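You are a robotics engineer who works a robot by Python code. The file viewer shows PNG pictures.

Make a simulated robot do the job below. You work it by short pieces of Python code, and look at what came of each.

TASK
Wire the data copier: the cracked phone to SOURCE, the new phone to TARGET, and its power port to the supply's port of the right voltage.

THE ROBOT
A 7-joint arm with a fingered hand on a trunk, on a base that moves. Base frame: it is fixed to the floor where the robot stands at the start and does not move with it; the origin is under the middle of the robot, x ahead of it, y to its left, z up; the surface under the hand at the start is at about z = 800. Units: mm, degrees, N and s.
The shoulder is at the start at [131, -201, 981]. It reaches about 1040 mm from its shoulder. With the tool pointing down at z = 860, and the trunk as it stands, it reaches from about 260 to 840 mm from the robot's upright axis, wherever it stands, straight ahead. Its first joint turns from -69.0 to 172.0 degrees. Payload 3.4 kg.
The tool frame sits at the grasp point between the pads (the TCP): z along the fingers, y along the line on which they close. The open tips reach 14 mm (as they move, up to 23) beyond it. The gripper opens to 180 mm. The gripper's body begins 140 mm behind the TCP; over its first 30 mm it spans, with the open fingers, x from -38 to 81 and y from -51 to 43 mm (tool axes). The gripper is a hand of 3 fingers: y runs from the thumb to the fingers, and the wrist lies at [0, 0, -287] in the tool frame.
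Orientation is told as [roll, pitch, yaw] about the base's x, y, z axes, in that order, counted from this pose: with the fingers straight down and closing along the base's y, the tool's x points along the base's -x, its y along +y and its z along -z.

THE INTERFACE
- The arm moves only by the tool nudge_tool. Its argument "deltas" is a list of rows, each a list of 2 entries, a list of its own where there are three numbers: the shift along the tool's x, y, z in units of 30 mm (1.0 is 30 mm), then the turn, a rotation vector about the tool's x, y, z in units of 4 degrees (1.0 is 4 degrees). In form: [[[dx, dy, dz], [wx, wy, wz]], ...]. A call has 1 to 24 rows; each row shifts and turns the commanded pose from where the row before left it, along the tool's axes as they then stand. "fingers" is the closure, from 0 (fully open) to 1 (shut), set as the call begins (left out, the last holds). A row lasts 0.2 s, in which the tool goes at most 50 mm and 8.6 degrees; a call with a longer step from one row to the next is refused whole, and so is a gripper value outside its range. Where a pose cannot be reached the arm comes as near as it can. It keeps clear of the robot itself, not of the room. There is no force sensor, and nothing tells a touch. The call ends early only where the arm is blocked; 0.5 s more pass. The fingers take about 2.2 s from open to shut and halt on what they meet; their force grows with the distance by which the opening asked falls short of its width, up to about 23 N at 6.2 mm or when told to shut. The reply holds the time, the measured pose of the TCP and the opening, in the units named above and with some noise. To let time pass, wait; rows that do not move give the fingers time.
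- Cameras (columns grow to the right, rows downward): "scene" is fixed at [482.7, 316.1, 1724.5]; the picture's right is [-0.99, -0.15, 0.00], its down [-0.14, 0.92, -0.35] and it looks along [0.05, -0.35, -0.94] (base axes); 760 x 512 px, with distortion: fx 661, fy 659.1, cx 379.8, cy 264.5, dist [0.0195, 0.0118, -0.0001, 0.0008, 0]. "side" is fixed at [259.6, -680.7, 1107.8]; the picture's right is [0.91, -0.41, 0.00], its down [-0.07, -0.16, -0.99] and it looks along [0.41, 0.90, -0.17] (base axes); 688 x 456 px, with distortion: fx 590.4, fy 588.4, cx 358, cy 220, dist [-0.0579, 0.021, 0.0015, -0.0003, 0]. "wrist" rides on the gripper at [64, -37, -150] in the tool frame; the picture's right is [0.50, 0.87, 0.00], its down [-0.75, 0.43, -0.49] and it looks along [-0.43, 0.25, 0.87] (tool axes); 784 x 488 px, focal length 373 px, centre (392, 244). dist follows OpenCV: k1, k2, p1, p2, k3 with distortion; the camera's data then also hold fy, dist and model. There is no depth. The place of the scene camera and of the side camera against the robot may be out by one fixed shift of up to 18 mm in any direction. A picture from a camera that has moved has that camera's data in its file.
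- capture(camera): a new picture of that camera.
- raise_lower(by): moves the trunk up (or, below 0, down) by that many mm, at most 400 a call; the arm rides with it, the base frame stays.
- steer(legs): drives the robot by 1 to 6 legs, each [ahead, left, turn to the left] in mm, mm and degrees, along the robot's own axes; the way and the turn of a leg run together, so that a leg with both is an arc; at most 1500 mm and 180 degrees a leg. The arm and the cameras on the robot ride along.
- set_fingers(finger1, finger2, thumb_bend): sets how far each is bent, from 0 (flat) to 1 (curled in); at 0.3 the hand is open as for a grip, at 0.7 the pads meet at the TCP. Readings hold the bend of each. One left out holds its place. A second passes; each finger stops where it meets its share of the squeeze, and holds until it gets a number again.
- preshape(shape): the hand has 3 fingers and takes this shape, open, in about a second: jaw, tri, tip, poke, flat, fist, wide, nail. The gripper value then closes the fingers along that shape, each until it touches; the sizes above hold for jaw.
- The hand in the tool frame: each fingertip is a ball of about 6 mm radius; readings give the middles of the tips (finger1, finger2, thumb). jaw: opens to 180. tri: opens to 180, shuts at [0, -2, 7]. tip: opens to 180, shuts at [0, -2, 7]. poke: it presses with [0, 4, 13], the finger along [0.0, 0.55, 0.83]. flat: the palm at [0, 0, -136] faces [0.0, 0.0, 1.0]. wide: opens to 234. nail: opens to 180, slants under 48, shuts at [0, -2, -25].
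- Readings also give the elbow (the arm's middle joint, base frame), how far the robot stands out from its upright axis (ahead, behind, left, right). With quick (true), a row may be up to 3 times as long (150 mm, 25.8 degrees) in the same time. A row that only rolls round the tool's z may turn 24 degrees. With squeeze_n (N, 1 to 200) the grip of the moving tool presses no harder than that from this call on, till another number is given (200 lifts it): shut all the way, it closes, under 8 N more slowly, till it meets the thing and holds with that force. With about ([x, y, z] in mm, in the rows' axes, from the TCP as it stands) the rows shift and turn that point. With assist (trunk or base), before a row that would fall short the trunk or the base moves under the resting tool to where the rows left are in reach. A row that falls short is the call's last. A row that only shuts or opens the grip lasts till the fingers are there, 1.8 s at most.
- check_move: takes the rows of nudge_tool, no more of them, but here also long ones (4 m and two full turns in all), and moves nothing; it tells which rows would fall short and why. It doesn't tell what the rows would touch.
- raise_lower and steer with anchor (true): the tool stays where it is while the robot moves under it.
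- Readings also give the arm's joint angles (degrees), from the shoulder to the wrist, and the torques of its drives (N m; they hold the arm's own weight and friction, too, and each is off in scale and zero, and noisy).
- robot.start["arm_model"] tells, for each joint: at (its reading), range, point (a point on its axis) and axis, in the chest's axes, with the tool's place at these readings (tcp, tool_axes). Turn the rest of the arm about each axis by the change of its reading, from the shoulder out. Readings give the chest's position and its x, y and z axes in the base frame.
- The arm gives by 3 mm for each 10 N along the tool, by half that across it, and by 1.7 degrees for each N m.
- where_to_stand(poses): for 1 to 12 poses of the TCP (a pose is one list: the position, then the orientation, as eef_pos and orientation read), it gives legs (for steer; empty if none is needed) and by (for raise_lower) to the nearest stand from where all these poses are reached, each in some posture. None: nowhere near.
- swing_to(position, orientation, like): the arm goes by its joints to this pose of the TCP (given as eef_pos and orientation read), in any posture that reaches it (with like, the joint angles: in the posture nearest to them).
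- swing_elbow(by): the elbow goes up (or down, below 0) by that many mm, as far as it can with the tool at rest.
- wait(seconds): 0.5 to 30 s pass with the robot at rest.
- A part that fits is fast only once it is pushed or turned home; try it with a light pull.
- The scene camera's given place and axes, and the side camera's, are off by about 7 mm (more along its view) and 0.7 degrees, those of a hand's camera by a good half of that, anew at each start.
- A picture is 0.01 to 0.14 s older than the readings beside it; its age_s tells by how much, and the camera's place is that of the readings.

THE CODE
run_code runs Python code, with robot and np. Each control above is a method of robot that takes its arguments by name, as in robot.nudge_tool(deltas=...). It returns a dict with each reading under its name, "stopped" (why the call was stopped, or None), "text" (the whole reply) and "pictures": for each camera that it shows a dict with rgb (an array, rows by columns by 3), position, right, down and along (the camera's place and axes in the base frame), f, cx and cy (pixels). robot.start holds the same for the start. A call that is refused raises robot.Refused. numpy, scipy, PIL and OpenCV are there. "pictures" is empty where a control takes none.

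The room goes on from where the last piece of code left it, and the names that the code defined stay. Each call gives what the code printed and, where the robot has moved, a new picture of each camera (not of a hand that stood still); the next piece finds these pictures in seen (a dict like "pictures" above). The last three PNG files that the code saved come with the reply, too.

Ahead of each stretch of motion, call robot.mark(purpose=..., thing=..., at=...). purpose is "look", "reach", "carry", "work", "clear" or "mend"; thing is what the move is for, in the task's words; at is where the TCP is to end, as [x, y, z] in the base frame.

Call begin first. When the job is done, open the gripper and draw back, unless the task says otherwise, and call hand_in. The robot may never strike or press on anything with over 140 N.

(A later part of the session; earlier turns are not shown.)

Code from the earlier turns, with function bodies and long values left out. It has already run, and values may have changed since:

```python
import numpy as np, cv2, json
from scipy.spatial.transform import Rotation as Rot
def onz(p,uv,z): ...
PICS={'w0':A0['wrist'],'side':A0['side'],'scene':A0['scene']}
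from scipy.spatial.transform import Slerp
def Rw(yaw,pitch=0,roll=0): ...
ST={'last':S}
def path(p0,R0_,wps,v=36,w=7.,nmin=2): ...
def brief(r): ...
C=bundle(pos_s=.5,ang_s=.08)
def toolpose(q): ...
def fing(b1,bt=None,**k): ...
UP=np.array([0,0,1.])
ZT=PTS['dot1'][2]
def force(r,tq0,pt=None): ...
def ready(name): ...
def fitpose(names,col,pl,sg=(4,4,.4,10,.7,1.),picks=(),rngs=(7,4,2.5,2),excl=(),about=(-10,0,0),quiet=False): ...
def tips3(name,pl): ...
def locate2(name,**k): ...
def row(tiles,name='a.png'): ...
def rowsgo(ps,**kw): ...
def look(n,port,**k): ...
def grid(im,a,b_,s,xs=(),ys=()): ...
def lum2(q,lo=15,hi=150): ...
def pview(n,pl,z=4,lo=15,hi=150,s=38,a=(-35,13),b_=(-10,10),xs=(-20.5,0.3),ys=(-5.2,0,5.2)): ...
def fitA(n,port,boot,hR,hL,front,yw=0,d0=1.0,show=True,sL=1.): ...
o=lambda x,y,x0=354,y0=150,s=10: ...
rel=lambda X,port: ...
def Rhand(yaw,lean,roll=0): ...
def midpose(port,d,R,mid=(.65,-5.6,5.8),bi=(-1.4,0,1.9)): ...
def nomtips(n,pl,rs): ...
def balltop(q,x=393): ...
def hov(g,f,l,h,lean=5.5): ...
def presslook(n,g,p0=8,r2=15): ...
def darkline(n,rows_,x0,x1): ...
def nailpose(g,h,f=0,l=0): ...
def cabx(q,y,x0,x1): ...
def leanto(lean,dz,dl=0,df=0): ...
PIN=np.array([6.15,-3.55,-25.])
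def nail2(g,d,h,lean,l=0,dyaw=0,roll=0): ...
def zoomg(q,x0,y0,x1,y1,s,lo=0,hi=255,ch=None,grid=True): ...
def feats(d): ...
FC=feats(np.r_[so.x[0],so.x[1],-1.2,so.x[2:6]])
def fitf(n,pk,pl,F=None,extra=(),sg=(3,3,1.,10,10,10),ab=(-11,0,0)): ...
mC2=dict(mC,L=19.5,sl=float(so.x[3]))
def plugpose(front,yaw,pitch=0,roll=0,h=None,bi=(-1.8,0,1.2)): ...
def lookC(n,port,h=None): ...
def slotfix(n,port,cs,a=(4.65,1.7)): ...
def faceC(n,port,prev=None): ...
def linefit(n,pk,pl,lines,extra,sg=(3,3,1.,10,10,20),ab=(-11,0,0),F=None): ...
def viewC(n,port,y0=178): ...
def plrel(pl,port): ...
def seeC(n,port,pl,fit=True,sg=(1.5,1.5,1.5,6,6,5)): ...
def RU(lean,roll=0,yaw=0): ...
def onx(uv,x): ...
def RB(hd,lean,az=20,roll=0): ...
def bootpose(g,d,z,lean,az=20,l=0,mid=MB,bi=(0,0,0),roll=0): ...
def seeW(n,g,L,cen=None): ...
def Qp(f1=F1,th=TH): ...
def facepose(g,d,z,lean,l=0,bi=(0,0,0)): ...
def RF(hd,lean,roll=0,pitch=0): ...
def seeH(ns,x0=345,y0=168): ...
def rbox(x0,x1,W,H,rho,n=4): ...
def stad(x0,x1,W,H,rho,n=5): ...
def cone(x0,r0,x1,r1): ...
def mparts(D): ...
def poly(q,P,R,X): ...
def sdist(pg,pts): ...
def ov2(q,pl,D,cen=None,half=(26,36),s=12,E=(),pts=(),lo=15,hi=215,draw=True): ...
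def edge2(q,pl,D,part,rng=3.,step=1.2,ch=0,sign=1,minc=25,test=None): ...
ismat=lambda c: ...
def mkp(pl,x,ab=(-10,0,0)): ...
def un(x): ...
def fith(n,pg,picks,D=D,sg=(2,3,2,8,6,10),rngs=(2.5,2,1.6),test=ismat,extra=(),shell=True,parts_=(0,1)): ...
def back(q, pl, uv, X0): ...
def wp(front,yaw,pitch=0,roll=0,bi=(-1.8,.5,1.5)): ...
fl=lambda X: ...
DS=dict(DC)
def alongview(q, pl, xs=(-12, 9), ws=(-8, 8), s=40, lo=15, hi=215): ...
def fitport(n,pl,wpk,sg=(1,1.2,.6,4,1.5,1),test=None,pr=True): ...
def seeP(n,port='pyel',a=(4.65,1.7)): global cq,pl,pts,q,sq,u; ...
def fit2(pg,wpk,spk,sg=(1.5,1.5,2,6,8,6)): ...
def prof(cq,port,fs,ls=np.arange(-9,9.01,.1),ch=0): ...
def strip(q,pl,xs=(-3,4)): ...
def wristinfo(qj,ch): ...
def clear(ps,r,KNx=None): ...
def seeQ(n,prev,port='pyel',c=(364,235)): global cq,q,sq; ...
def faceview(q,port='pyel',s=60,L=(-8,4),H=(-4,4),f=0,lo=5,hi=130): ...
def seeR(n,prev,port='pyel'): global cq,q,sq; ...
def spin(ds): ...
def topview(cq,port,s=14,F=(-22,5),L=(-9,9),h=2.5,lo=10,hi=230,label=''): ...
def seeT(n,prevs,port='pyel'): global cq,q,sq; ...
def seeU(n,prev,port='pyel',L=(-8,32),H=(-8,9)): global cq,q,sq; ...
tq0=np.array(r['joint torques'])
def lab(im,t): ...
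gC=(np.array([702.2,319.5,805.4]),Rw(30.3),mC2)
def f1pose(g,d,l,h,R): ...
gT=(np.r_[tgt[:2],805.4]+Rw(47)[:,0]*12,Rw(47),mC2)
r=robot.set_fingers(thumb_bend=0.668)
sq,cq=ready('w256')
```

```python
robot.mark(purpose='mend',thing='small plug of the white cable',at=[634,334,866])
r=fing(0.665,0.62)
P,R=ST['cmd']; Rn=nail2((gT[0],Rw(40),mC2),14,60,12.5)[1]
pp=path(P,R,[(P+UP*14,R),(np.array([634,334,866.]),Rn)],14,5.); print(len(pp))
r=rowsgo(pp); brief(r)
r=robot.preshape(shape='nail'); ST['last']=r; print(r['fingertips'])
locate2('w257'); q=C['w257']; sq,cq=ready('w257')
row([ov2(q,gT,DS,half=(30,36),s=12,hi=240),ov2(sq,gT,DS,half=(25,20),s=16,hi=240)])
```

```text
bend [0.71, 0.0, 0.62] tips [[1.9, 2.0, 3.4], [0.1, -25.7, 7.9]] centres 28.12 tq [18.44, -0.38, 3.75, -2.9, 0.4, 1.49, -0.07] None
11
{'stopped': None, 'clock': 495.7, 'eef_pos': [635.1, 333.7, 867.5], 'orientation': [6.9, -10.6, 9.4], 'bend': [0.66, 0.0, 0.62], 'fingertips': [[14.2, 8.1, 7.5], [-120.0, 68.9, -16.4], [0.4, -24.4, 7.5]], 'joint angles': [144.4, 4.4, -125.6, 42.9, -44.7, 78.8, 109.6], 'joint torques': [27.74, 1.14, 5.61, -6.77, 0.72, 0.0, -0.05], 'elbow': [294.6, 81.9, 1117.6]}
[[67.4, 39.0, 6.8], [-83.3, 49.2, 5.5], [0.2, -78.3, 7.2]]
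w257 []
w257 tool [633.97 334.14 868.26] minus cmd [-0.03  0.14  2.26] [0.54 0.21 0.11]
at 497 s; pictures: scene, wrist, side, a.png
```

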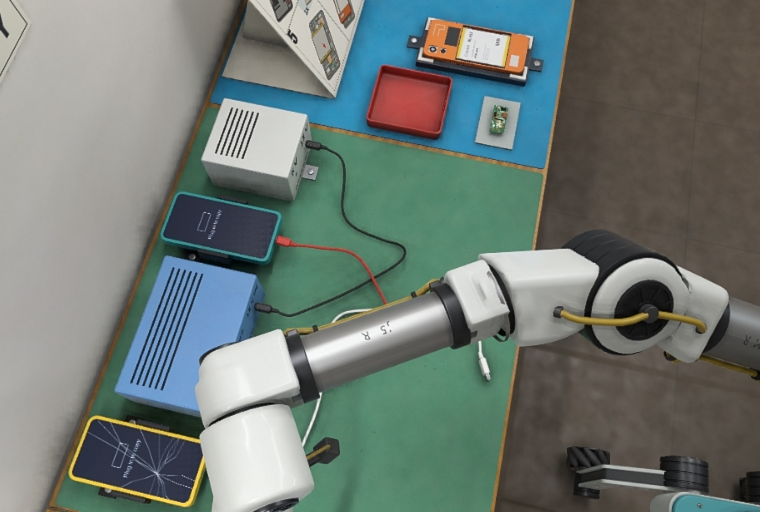

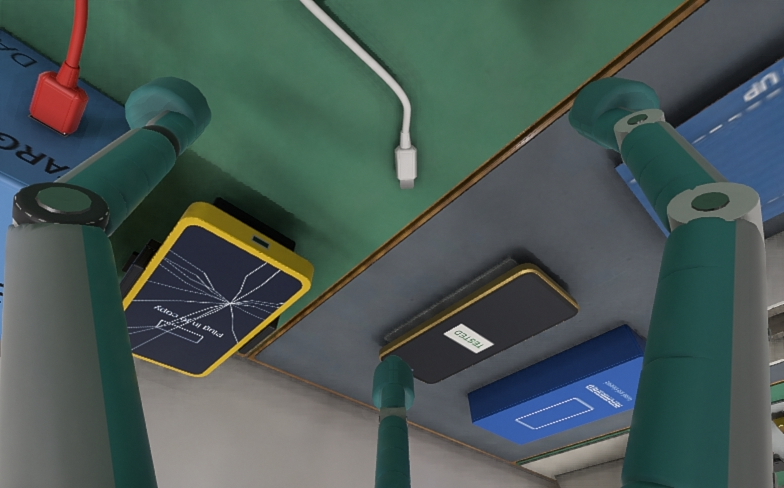

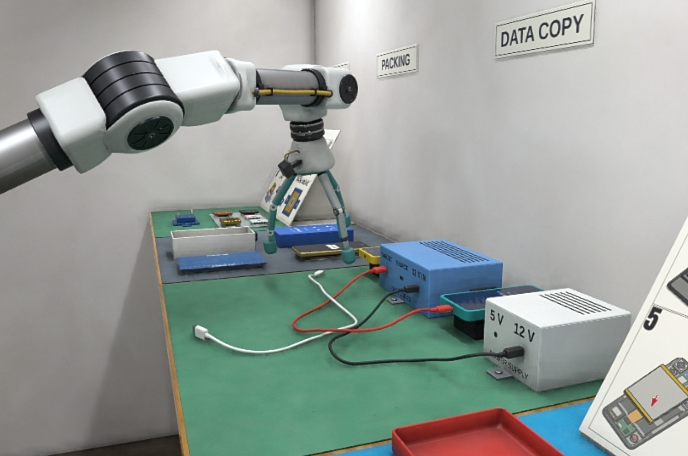

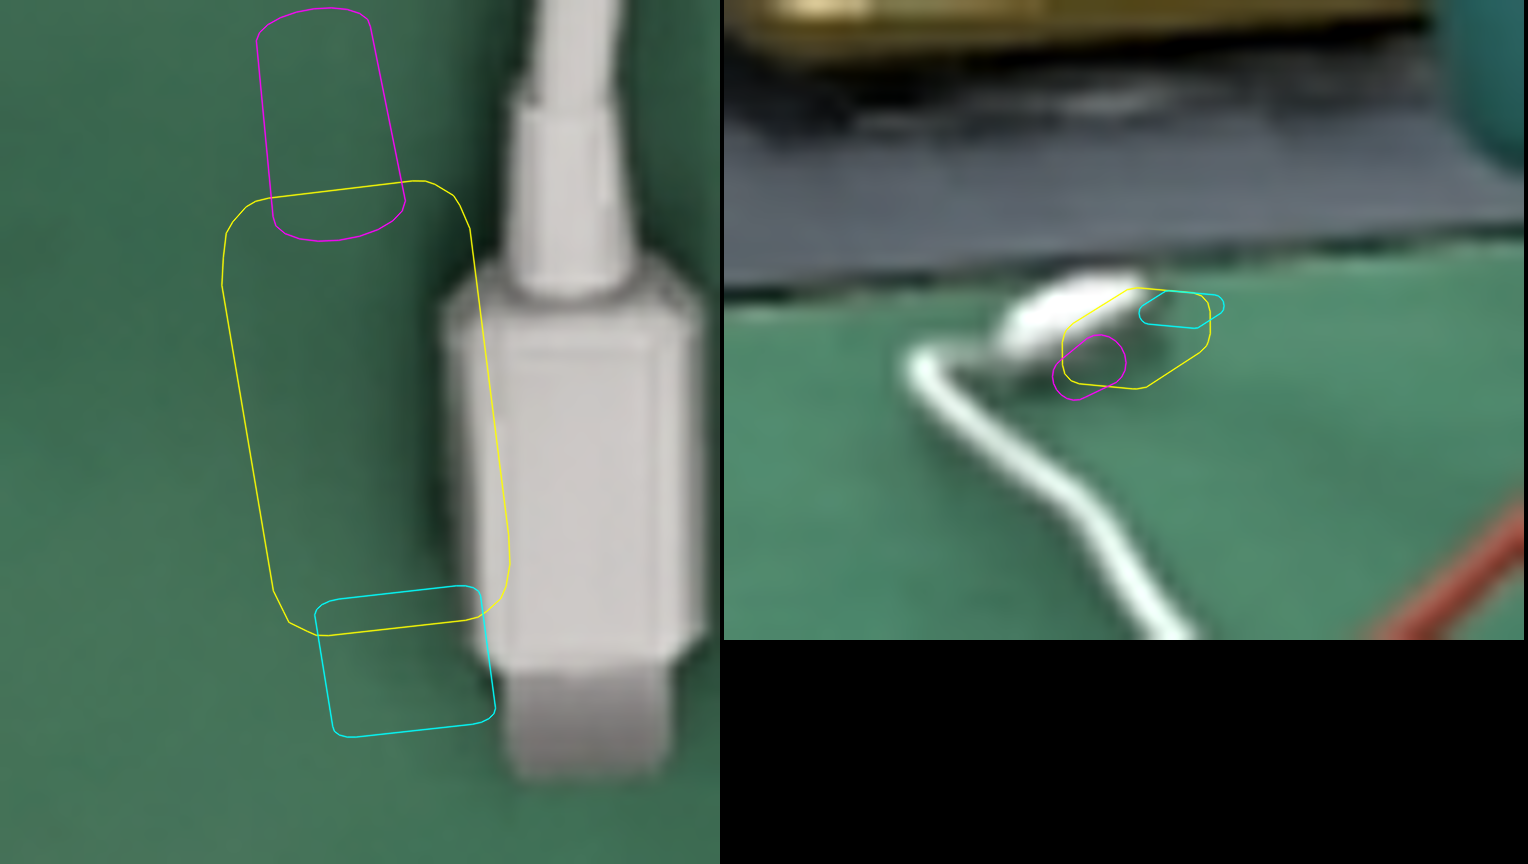

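```python
c1=onz(q,(406.7,179.5),809.2); c2=onz(q,(405.3,149.6),809.2); hd=np.degrees(np.arctan2(*(c1-c2)[[1,0]])); print(c1,c2,hd)
g=(np.r_[c1[:2],805.4]+Rw(hd)[:,0]*0.2,Rw(hd),mC2)
g1=fitpose([q],'w',g,sg=(2,2,.05,3,.2,.2))
row([ov2(q,g1,DS,half=(20,36),s=12,hi=240),ov2(sq,g1,DS,half=(25,20),s=16,hi=240)])
for n in ('w152','w153','w159','w160','w161','w162'):
    P2,R2=toolpose(C[n]); print(n,P2.round(1),'cmd',np.round(PICS[n]['cmd'][0],1),'pin h',((P2+R2@PIN)[2]-ZT).round(1),((P2+PICS[n]['tips']@R2.T)[:,2]-ZT).round(1))
```

```text
[640.09 350.9  809.2 ] [626.02 337.47 809.2 ] 43.68101530960402
dx [-0.15  0.05 -0.    0.01  0.   -0.  ] P [640.09 350.97 805.4 ] ypr [43.69  0.   -0.  ] n [34] rms [0.29] picks [] sd [0.48 0.14 0.05 0.92 0.2  0.2 ]
w152 [544.5  22.2 781.1] cmd [545.3  22.4 778.8] pin h 5.1 [5.5 5.1 4.8]
w153 [544.2  22.  781.1] cmd [545.3  22.4 778.8] pin h 5.1 [5.3 4.3 5. ]
w159 [521.6  48.2 784.6] cmd [523.8  48.4 782.1] pin h 6.5 [ 5.8 11.7  6.3]
w160 [521.6  49.  784.8] cmd [523.8  48.4 780.3] pin h 6.7 [ 5.9 11.9  5.9]
w161 [522.2  48.4 784.7] cmd [523.8  48.4 780.3] pin h 6.7 [ 6.8 10.9  7.3]
w162 [522.4  50.4 802.4] cmd [523.8  48.4 802.3] pin h 24.3 [25.5 28.4 26.3]
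at 497 s; pictures: a.png
```

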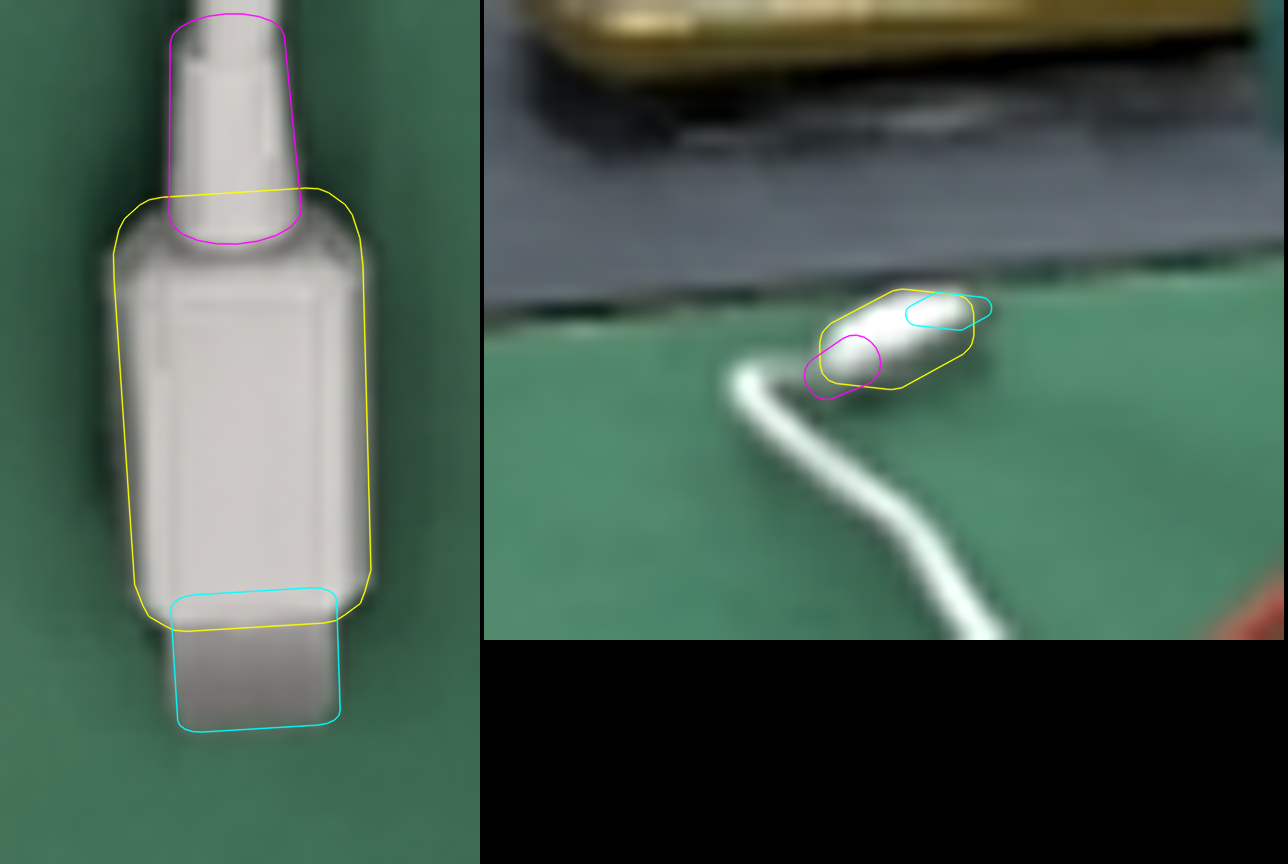

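```python
gC=(g1[0],Rw(43.3),mC2); bi=np.array([-.3,.5,2.5])
def npose(d,h,l=0,lean=12.5): p_,R_=nail2(gC,d,h,lean,l=l); return p_-bi,R_
P,R=ST['cmd']; a=npose(12.7,46); sl=Slerp([0,1],Rot.from_matrix([R,a[1]]))
ps=[(P+(a[0]-P)*k,sl(k).as_matrix()) for k in (.03,.09,.17,.27,.38,.5,.62,.74,.87,1.)]+[npose(12.7,h) for h in (36,26,18,13)]
robot.mark(purpose='reach',thing='small plug of the white cable',at=[float(x) for x in npose(12.7,5)[0]])
r=rowsgo(ps,fingers=0.83); brief(r); tq0=np.array(r['joint torques'])
locate2('w258'); q=C['w258']; sq,cq=ready('w258')
g1=fitpose([q],'w',gC,sg=(3,3,.05,4,.2,.2)); T=tips3('w258',g1)
row([ov2(q,g1,DS,cen=(390,230),half=(52,52),s=9,hi=240,pts=T),ov2(C['w159'],g1,DS,cen=(390,230),half=(52,52),s=9,hi=240,draw=False)])
row([ov2(sq,g1,DS,half=(50,30),s=14,hi=240,pts=T)],'b.png')
```

```text
{'stopped': None, 'clock': 500.3, 'eef_pos': [641.9, 350.7, 791.7], 'orientation': [6.7, -10.6, 12.6], 'bend': [0.69, 0.69, 0.48], 'fingertips': [[19.1, 11.2, -25.4], [-19.0, 10.9, -24.6], [-0.6, -21.1, -24.9]], 'joint angles': [138.6, 3.6, -125.6, 44.7, -47.2, 72.6, 108.0], 'joint torques': [27.78, 2.07, 6.21, -6.07, 0.65, -0.14, -0.04], 'elbow': [306.1, 87.1, 1087.4]}
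w258 []
w258 tool [640.68 350.77 792.21] minus cmd [0.55 0.54 3.59] [0.32 0.33 0.01]
dx [ 0.6  -1.2   0.    3.63  0.01 -0.  ] P [640.9  350.95 805.4 ] ypr [46.93  0.01 -0.  ] n [37] rms [0.56] picks [] sd [0.3  0.1  0.05 0.68 0.2  0.2 ]
f1,f2,thumb (fwd,left,over mat) [[-15.2, 20.1, 13.8], [15.7, -1.3, 20.0], [-16.6, -17.7, 13.2]]
at 500 s; pictures: scene, wrist, side, a.png, b.png
```

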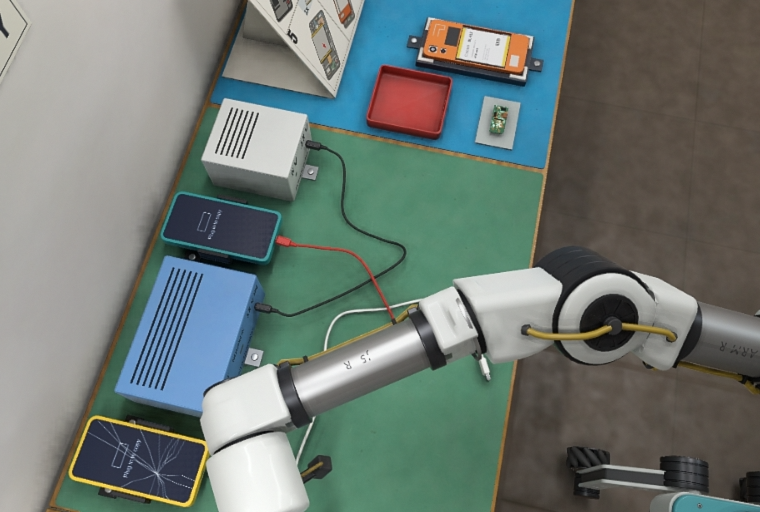

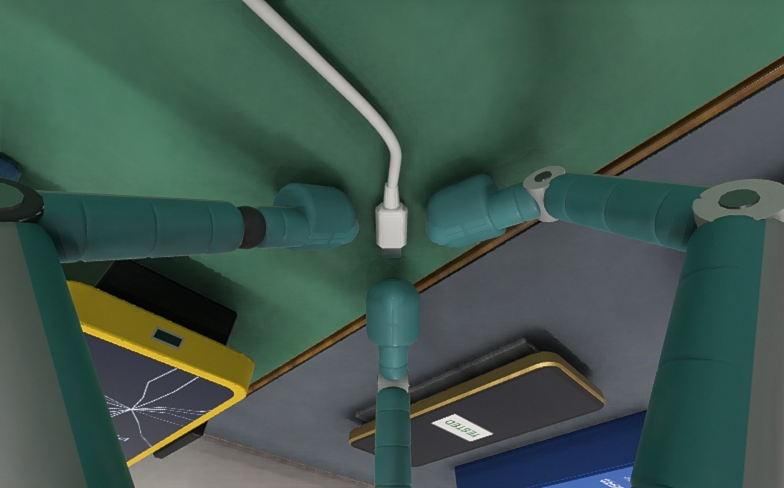

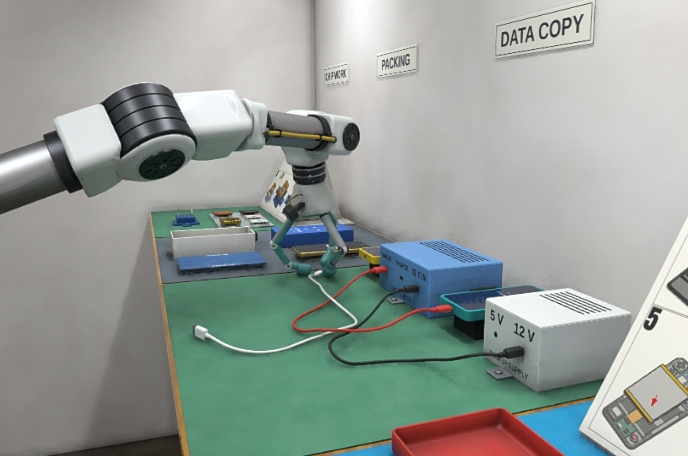

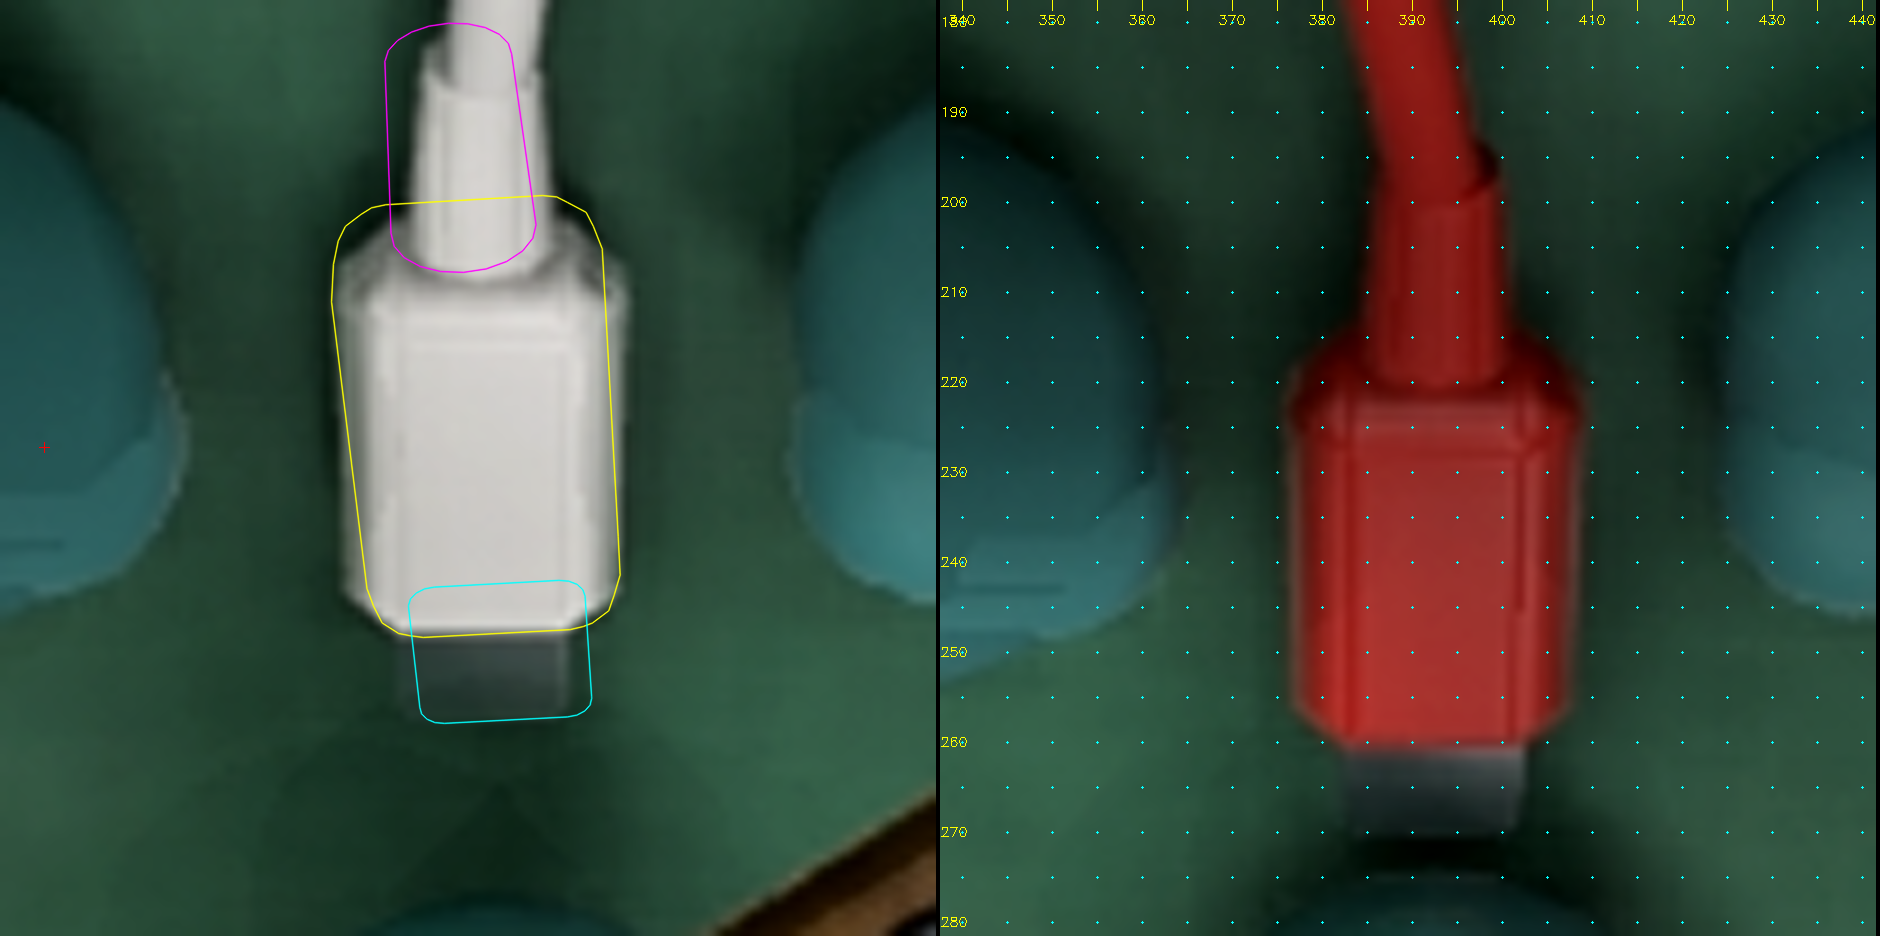

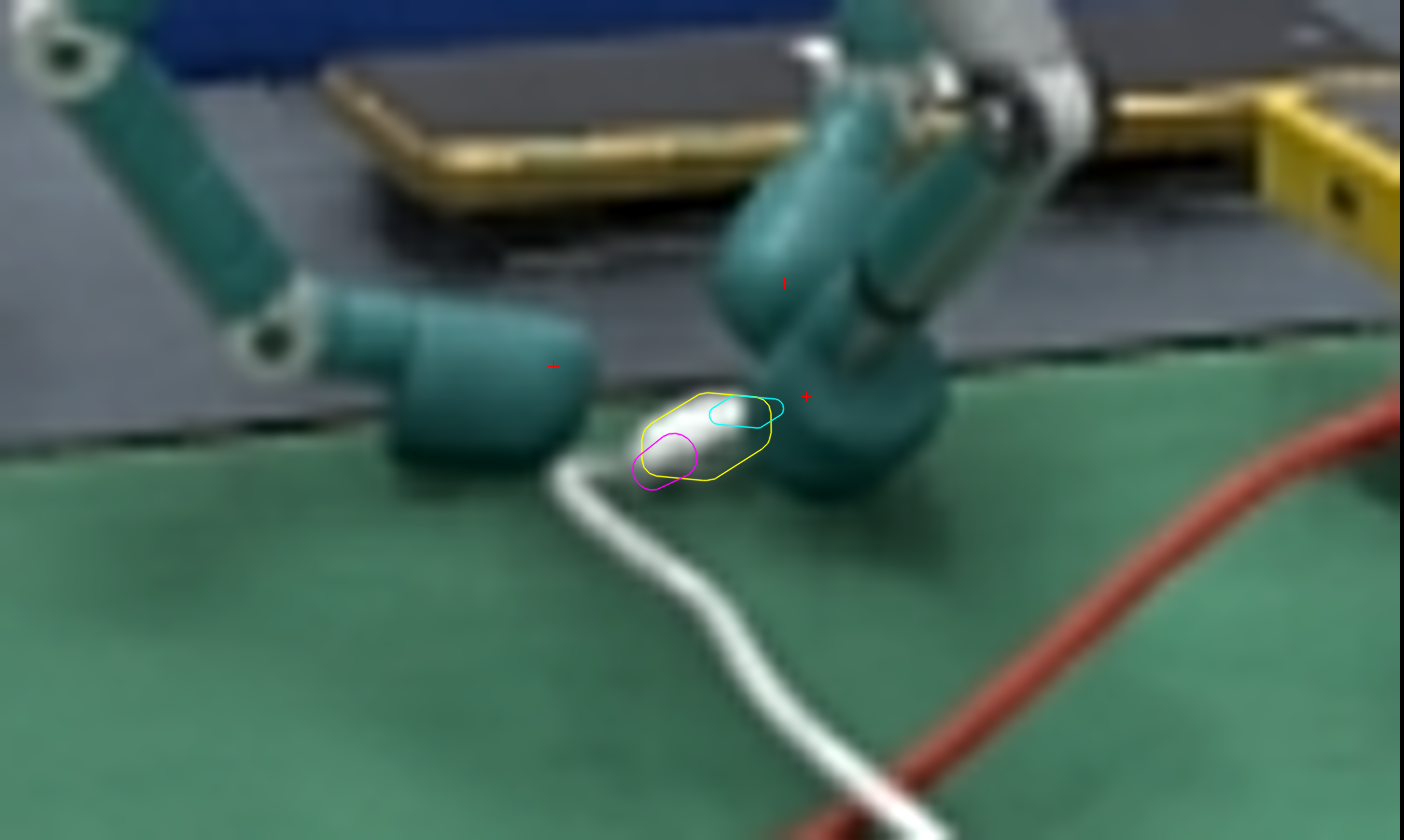

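```python
P,R=ST['cmd']; B_=Rw(43)
r=rowsgo([(P+B_@np.array(d,float),R) for d in ((0,-.2,-4),(0,-.4,-7),(0,-.4,-9.0))]); brief(r); print('F',force(r,tq0))
locate2('w259'); q=C['w259']; sq,cq=ready('w259'); P2,R2=toolpose(q); print('pin h',(P2+R2@PIN)[2]-ZT)
row([ov2(q,g1,DS,cen=(390,230),half=(52,52),s=9,hi=240,draw=False),ov2(C['w160'],g1,DS,cen=(390,230),half=(52,52),s=9,hi=240,draw=False)])
row([ov2(sq,gC,DS,half=(50,30),s=14,hi=240)],'b.png')
```

```text
{'stopped': None, 'clock': 501.2, 'eef_pos': [641.2, 350.7, 784.6], 'orientation': [6.7, -10.7, 12.5], 'bend': [0.69, 0.69, 0.48], 'fingertips': [[19.1, 11.2, -25.4], [-19.0, 10.9, -24.6], [-0.6, -21.3, -25.1]], 'joint angles': [138.1, 3.9, -125.7, 45.3, -47.5, 71.8, 108.2], 'joint torques': [24.35, 0.6, 4.77, -5.12, 0.43, 0.04, -0.05], 'elbow': [307.7, 83.1, 1083.0]}
F [ 0.04  0.59 -4.76]
w259 []
w259 tool [640.5  350.47 784.67] minus cmd [0.1  0.53 5.04] [ 0.38  0.15 -0.1 ]
pin h 6.508414183340392
at 501 s; pictures: scene, wrist, side, a.png, b.png
```

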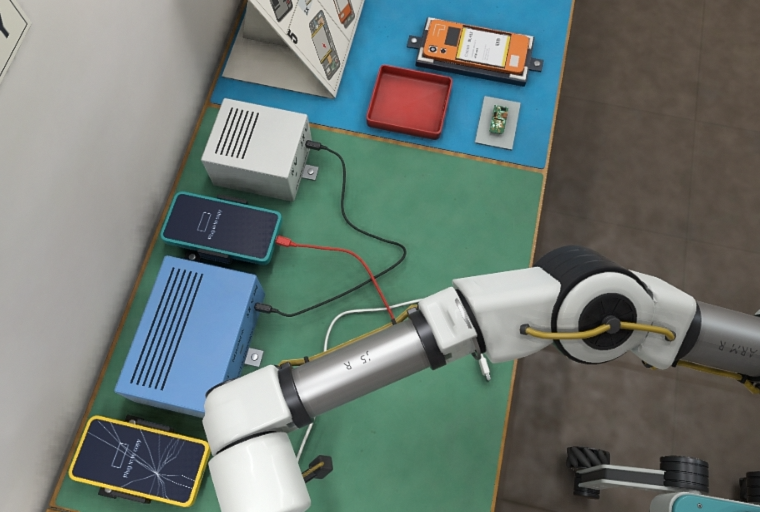

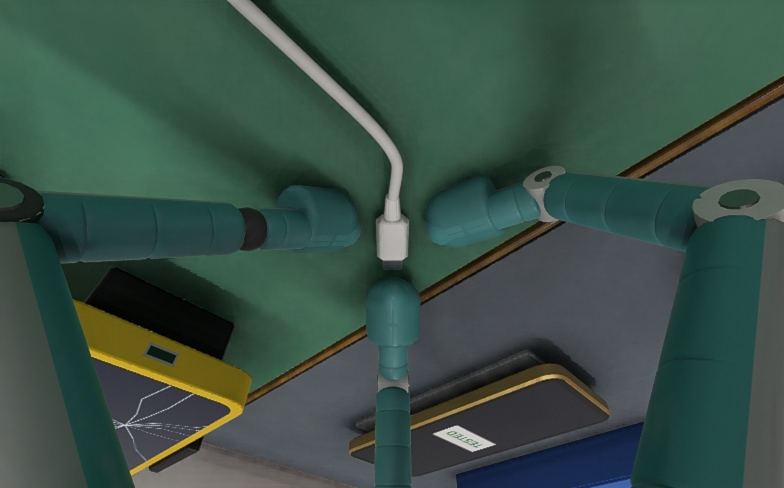

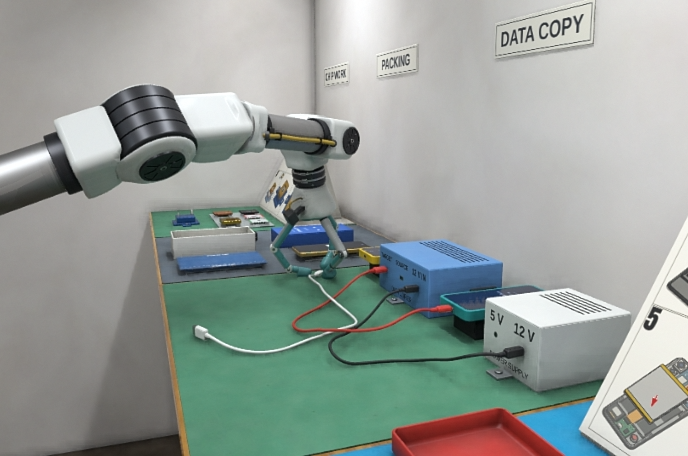

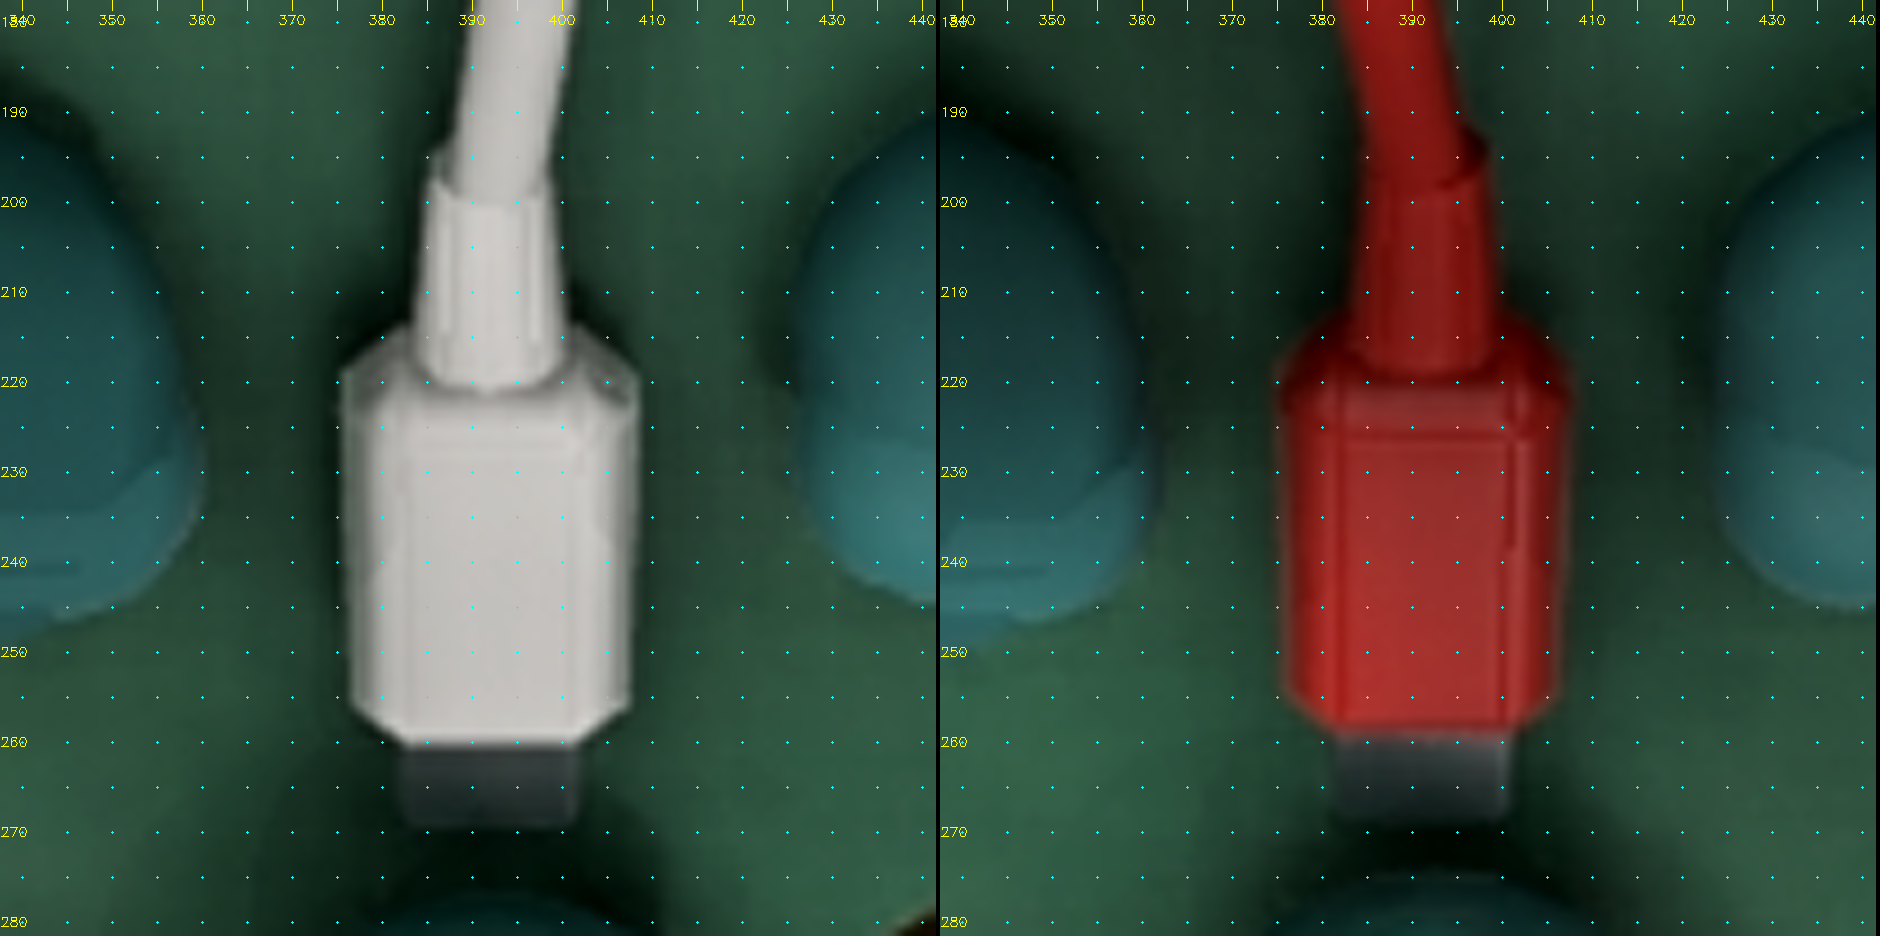

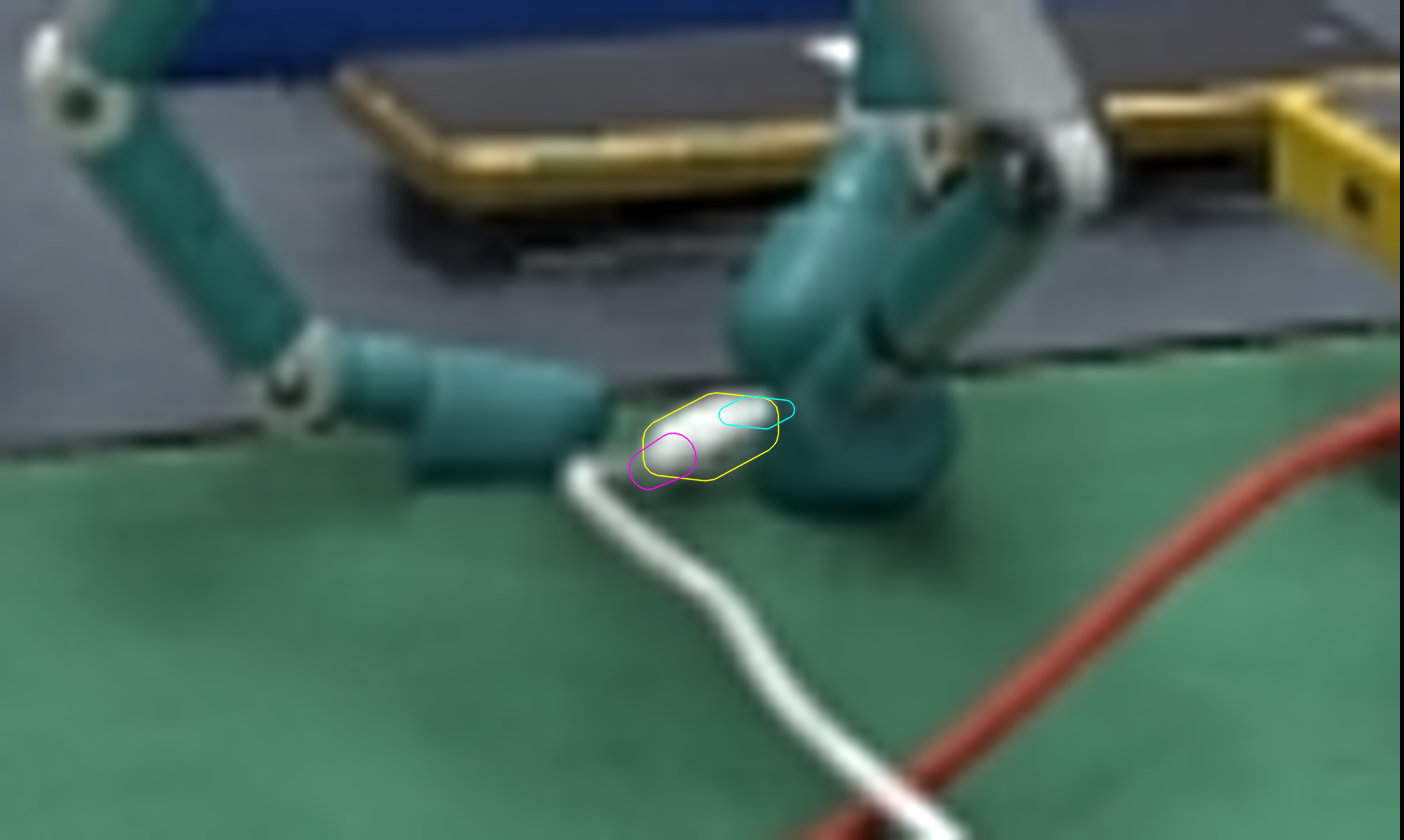

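```python
r=robot.nudge_tool(deltas=[[[0,0,0],[0,0,0]]],fingers=1.0,squeeze_n=5); ST['last']=r; brief(r); print('F',force(r,tq0))
locate2('w260'); q=C['w260']; sq,cq=ready('w260')
def cmpw(ns,s=9,name='a.png',box=(358,180,428,285)): row([lab(zoomg(C[n],*box,s,15,240),n) for n in ns],name)
cmpw(['w259','w260','w161'])
```

```text
{'stopped': None, 'clock': 502.1, 'eef_pos': [640.5, 350.2, 783.4], 'orientation': [6.7, -10.7, 12.5], 'bend': [0.72, 0.72, 0.48], 'fingertips': [[13.0, 6.7, -25.0], [-11.6, 6.1, -25.0], [-0.1, -14.1, -25.5]], 'joint angles': [138.1, 3.8, -125.7, 45.1, -47.5, 71.9, 108.1], 'joint torques': [24.25, -0.14, 5.5, -4.29, 0.71, 0.03, 0.01], 'elbow': [306.4, 86.1, 1081.5]}
F [-0.59  1.69 -5.23]
w260 []
w260 tool [640.23 349.36 784.1 ] minus cmd [-0.17 -0.58  4.48] [ 0.38  0.17 -0.1 ]
at 502 s; pictures: scene, wrist, side, a.png
```

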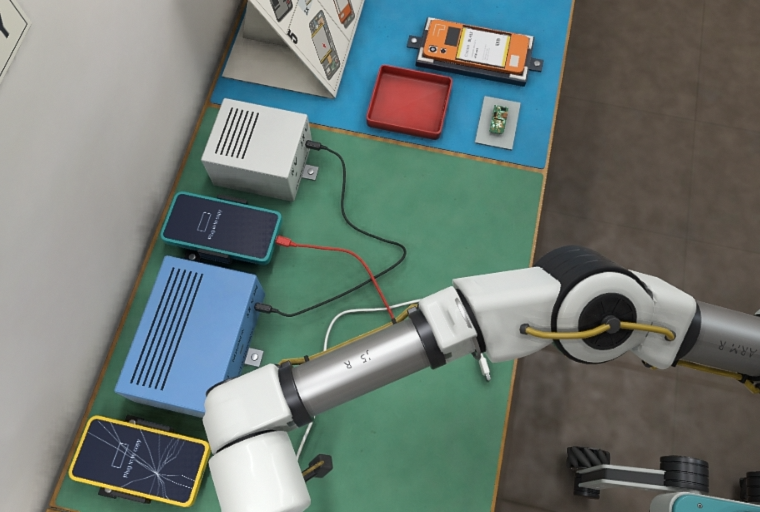

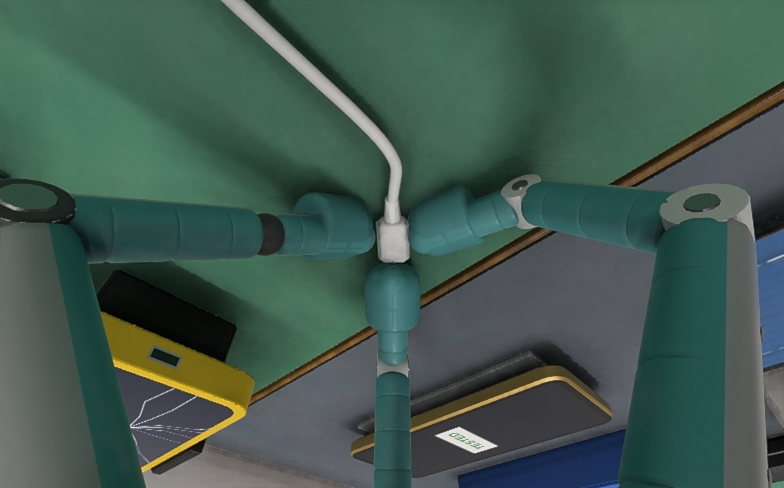

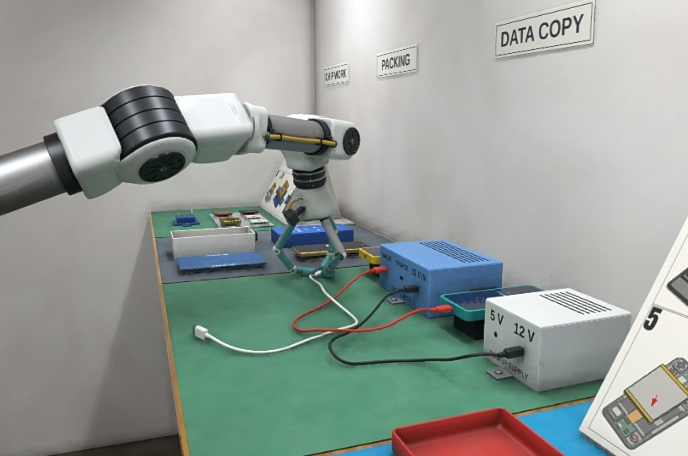

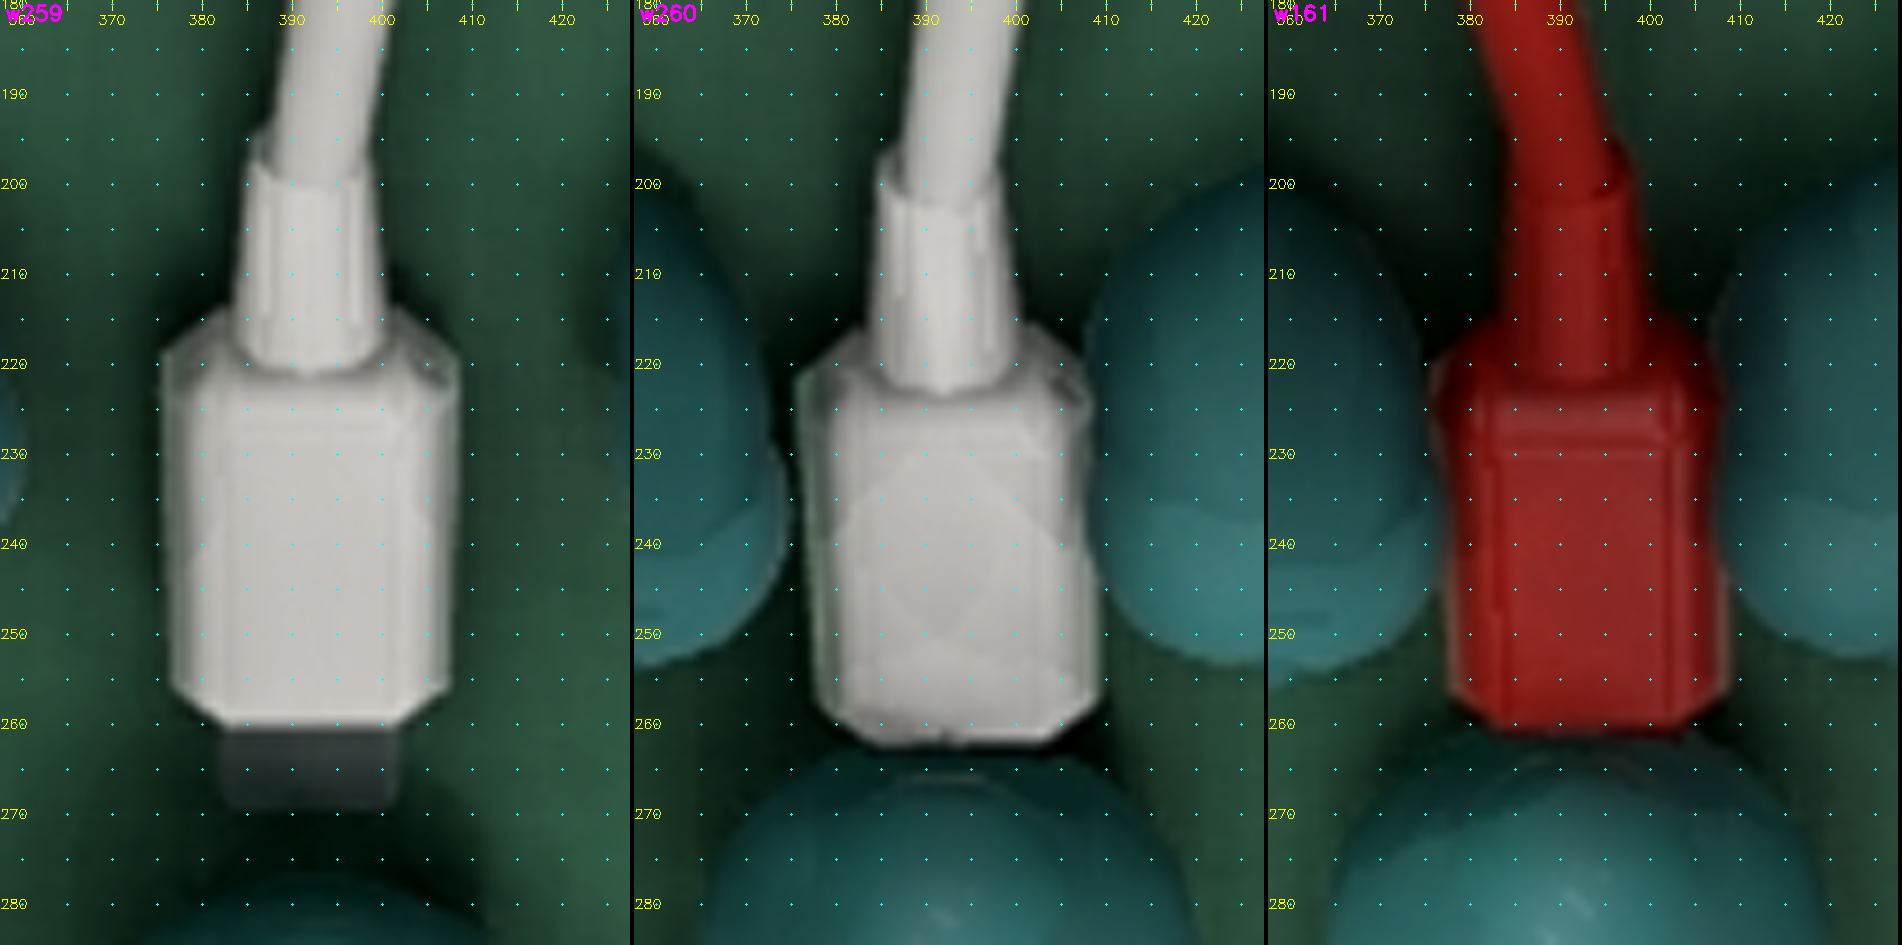

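```python
P0,Rq=ST['cmd']
robot.mark(purpose='carry',thing='small plug of the white cable',at=[float(x) for x in P0+UP*22])
r=rowsgo([(P0+UP*h,Rq) for h in (1.0,1.3,1.5,4,10,16,22)]); brief(r)
locate2('w261'); q=C['w261']; sq,cq=ready('w261')
cmpw(['w260','w261','w162'])
row([ov2(sq,gC,DS,half=(50,30),s=14,hi=240,draw=False)],'b.png')
```

```text
{'stopped': None, 'clock': 504.6, 'eef_pos': [640.1, 349.9, 803.3], 'orientation': [6.7, -10.6, 12.6], 'bend': [0.72, 0.73, 0.48], 'fingertips': [[10.0, 6.1, -25.2], [-8.7, 5.5, -25.8], [-0.1, -13.6, -26.9]], 'joint angles': [139.3, 3.7, -125.1, 44.2, -47.1, 73.8, 107.8], 'joint torques': [28.7, 2.06, 6.11, -6.09, 0.58, -0.19, -0.01], 'elbow': [308.6, 83.5, 1088.1]}
w261 []
w261 tool [639.24 349.98 803.91] minus cmd [-1.16  0.05  2.28] [0.34 0.28 0.01]
at 505 s; pictures: scene, wrist, side, a.png, b.png
```

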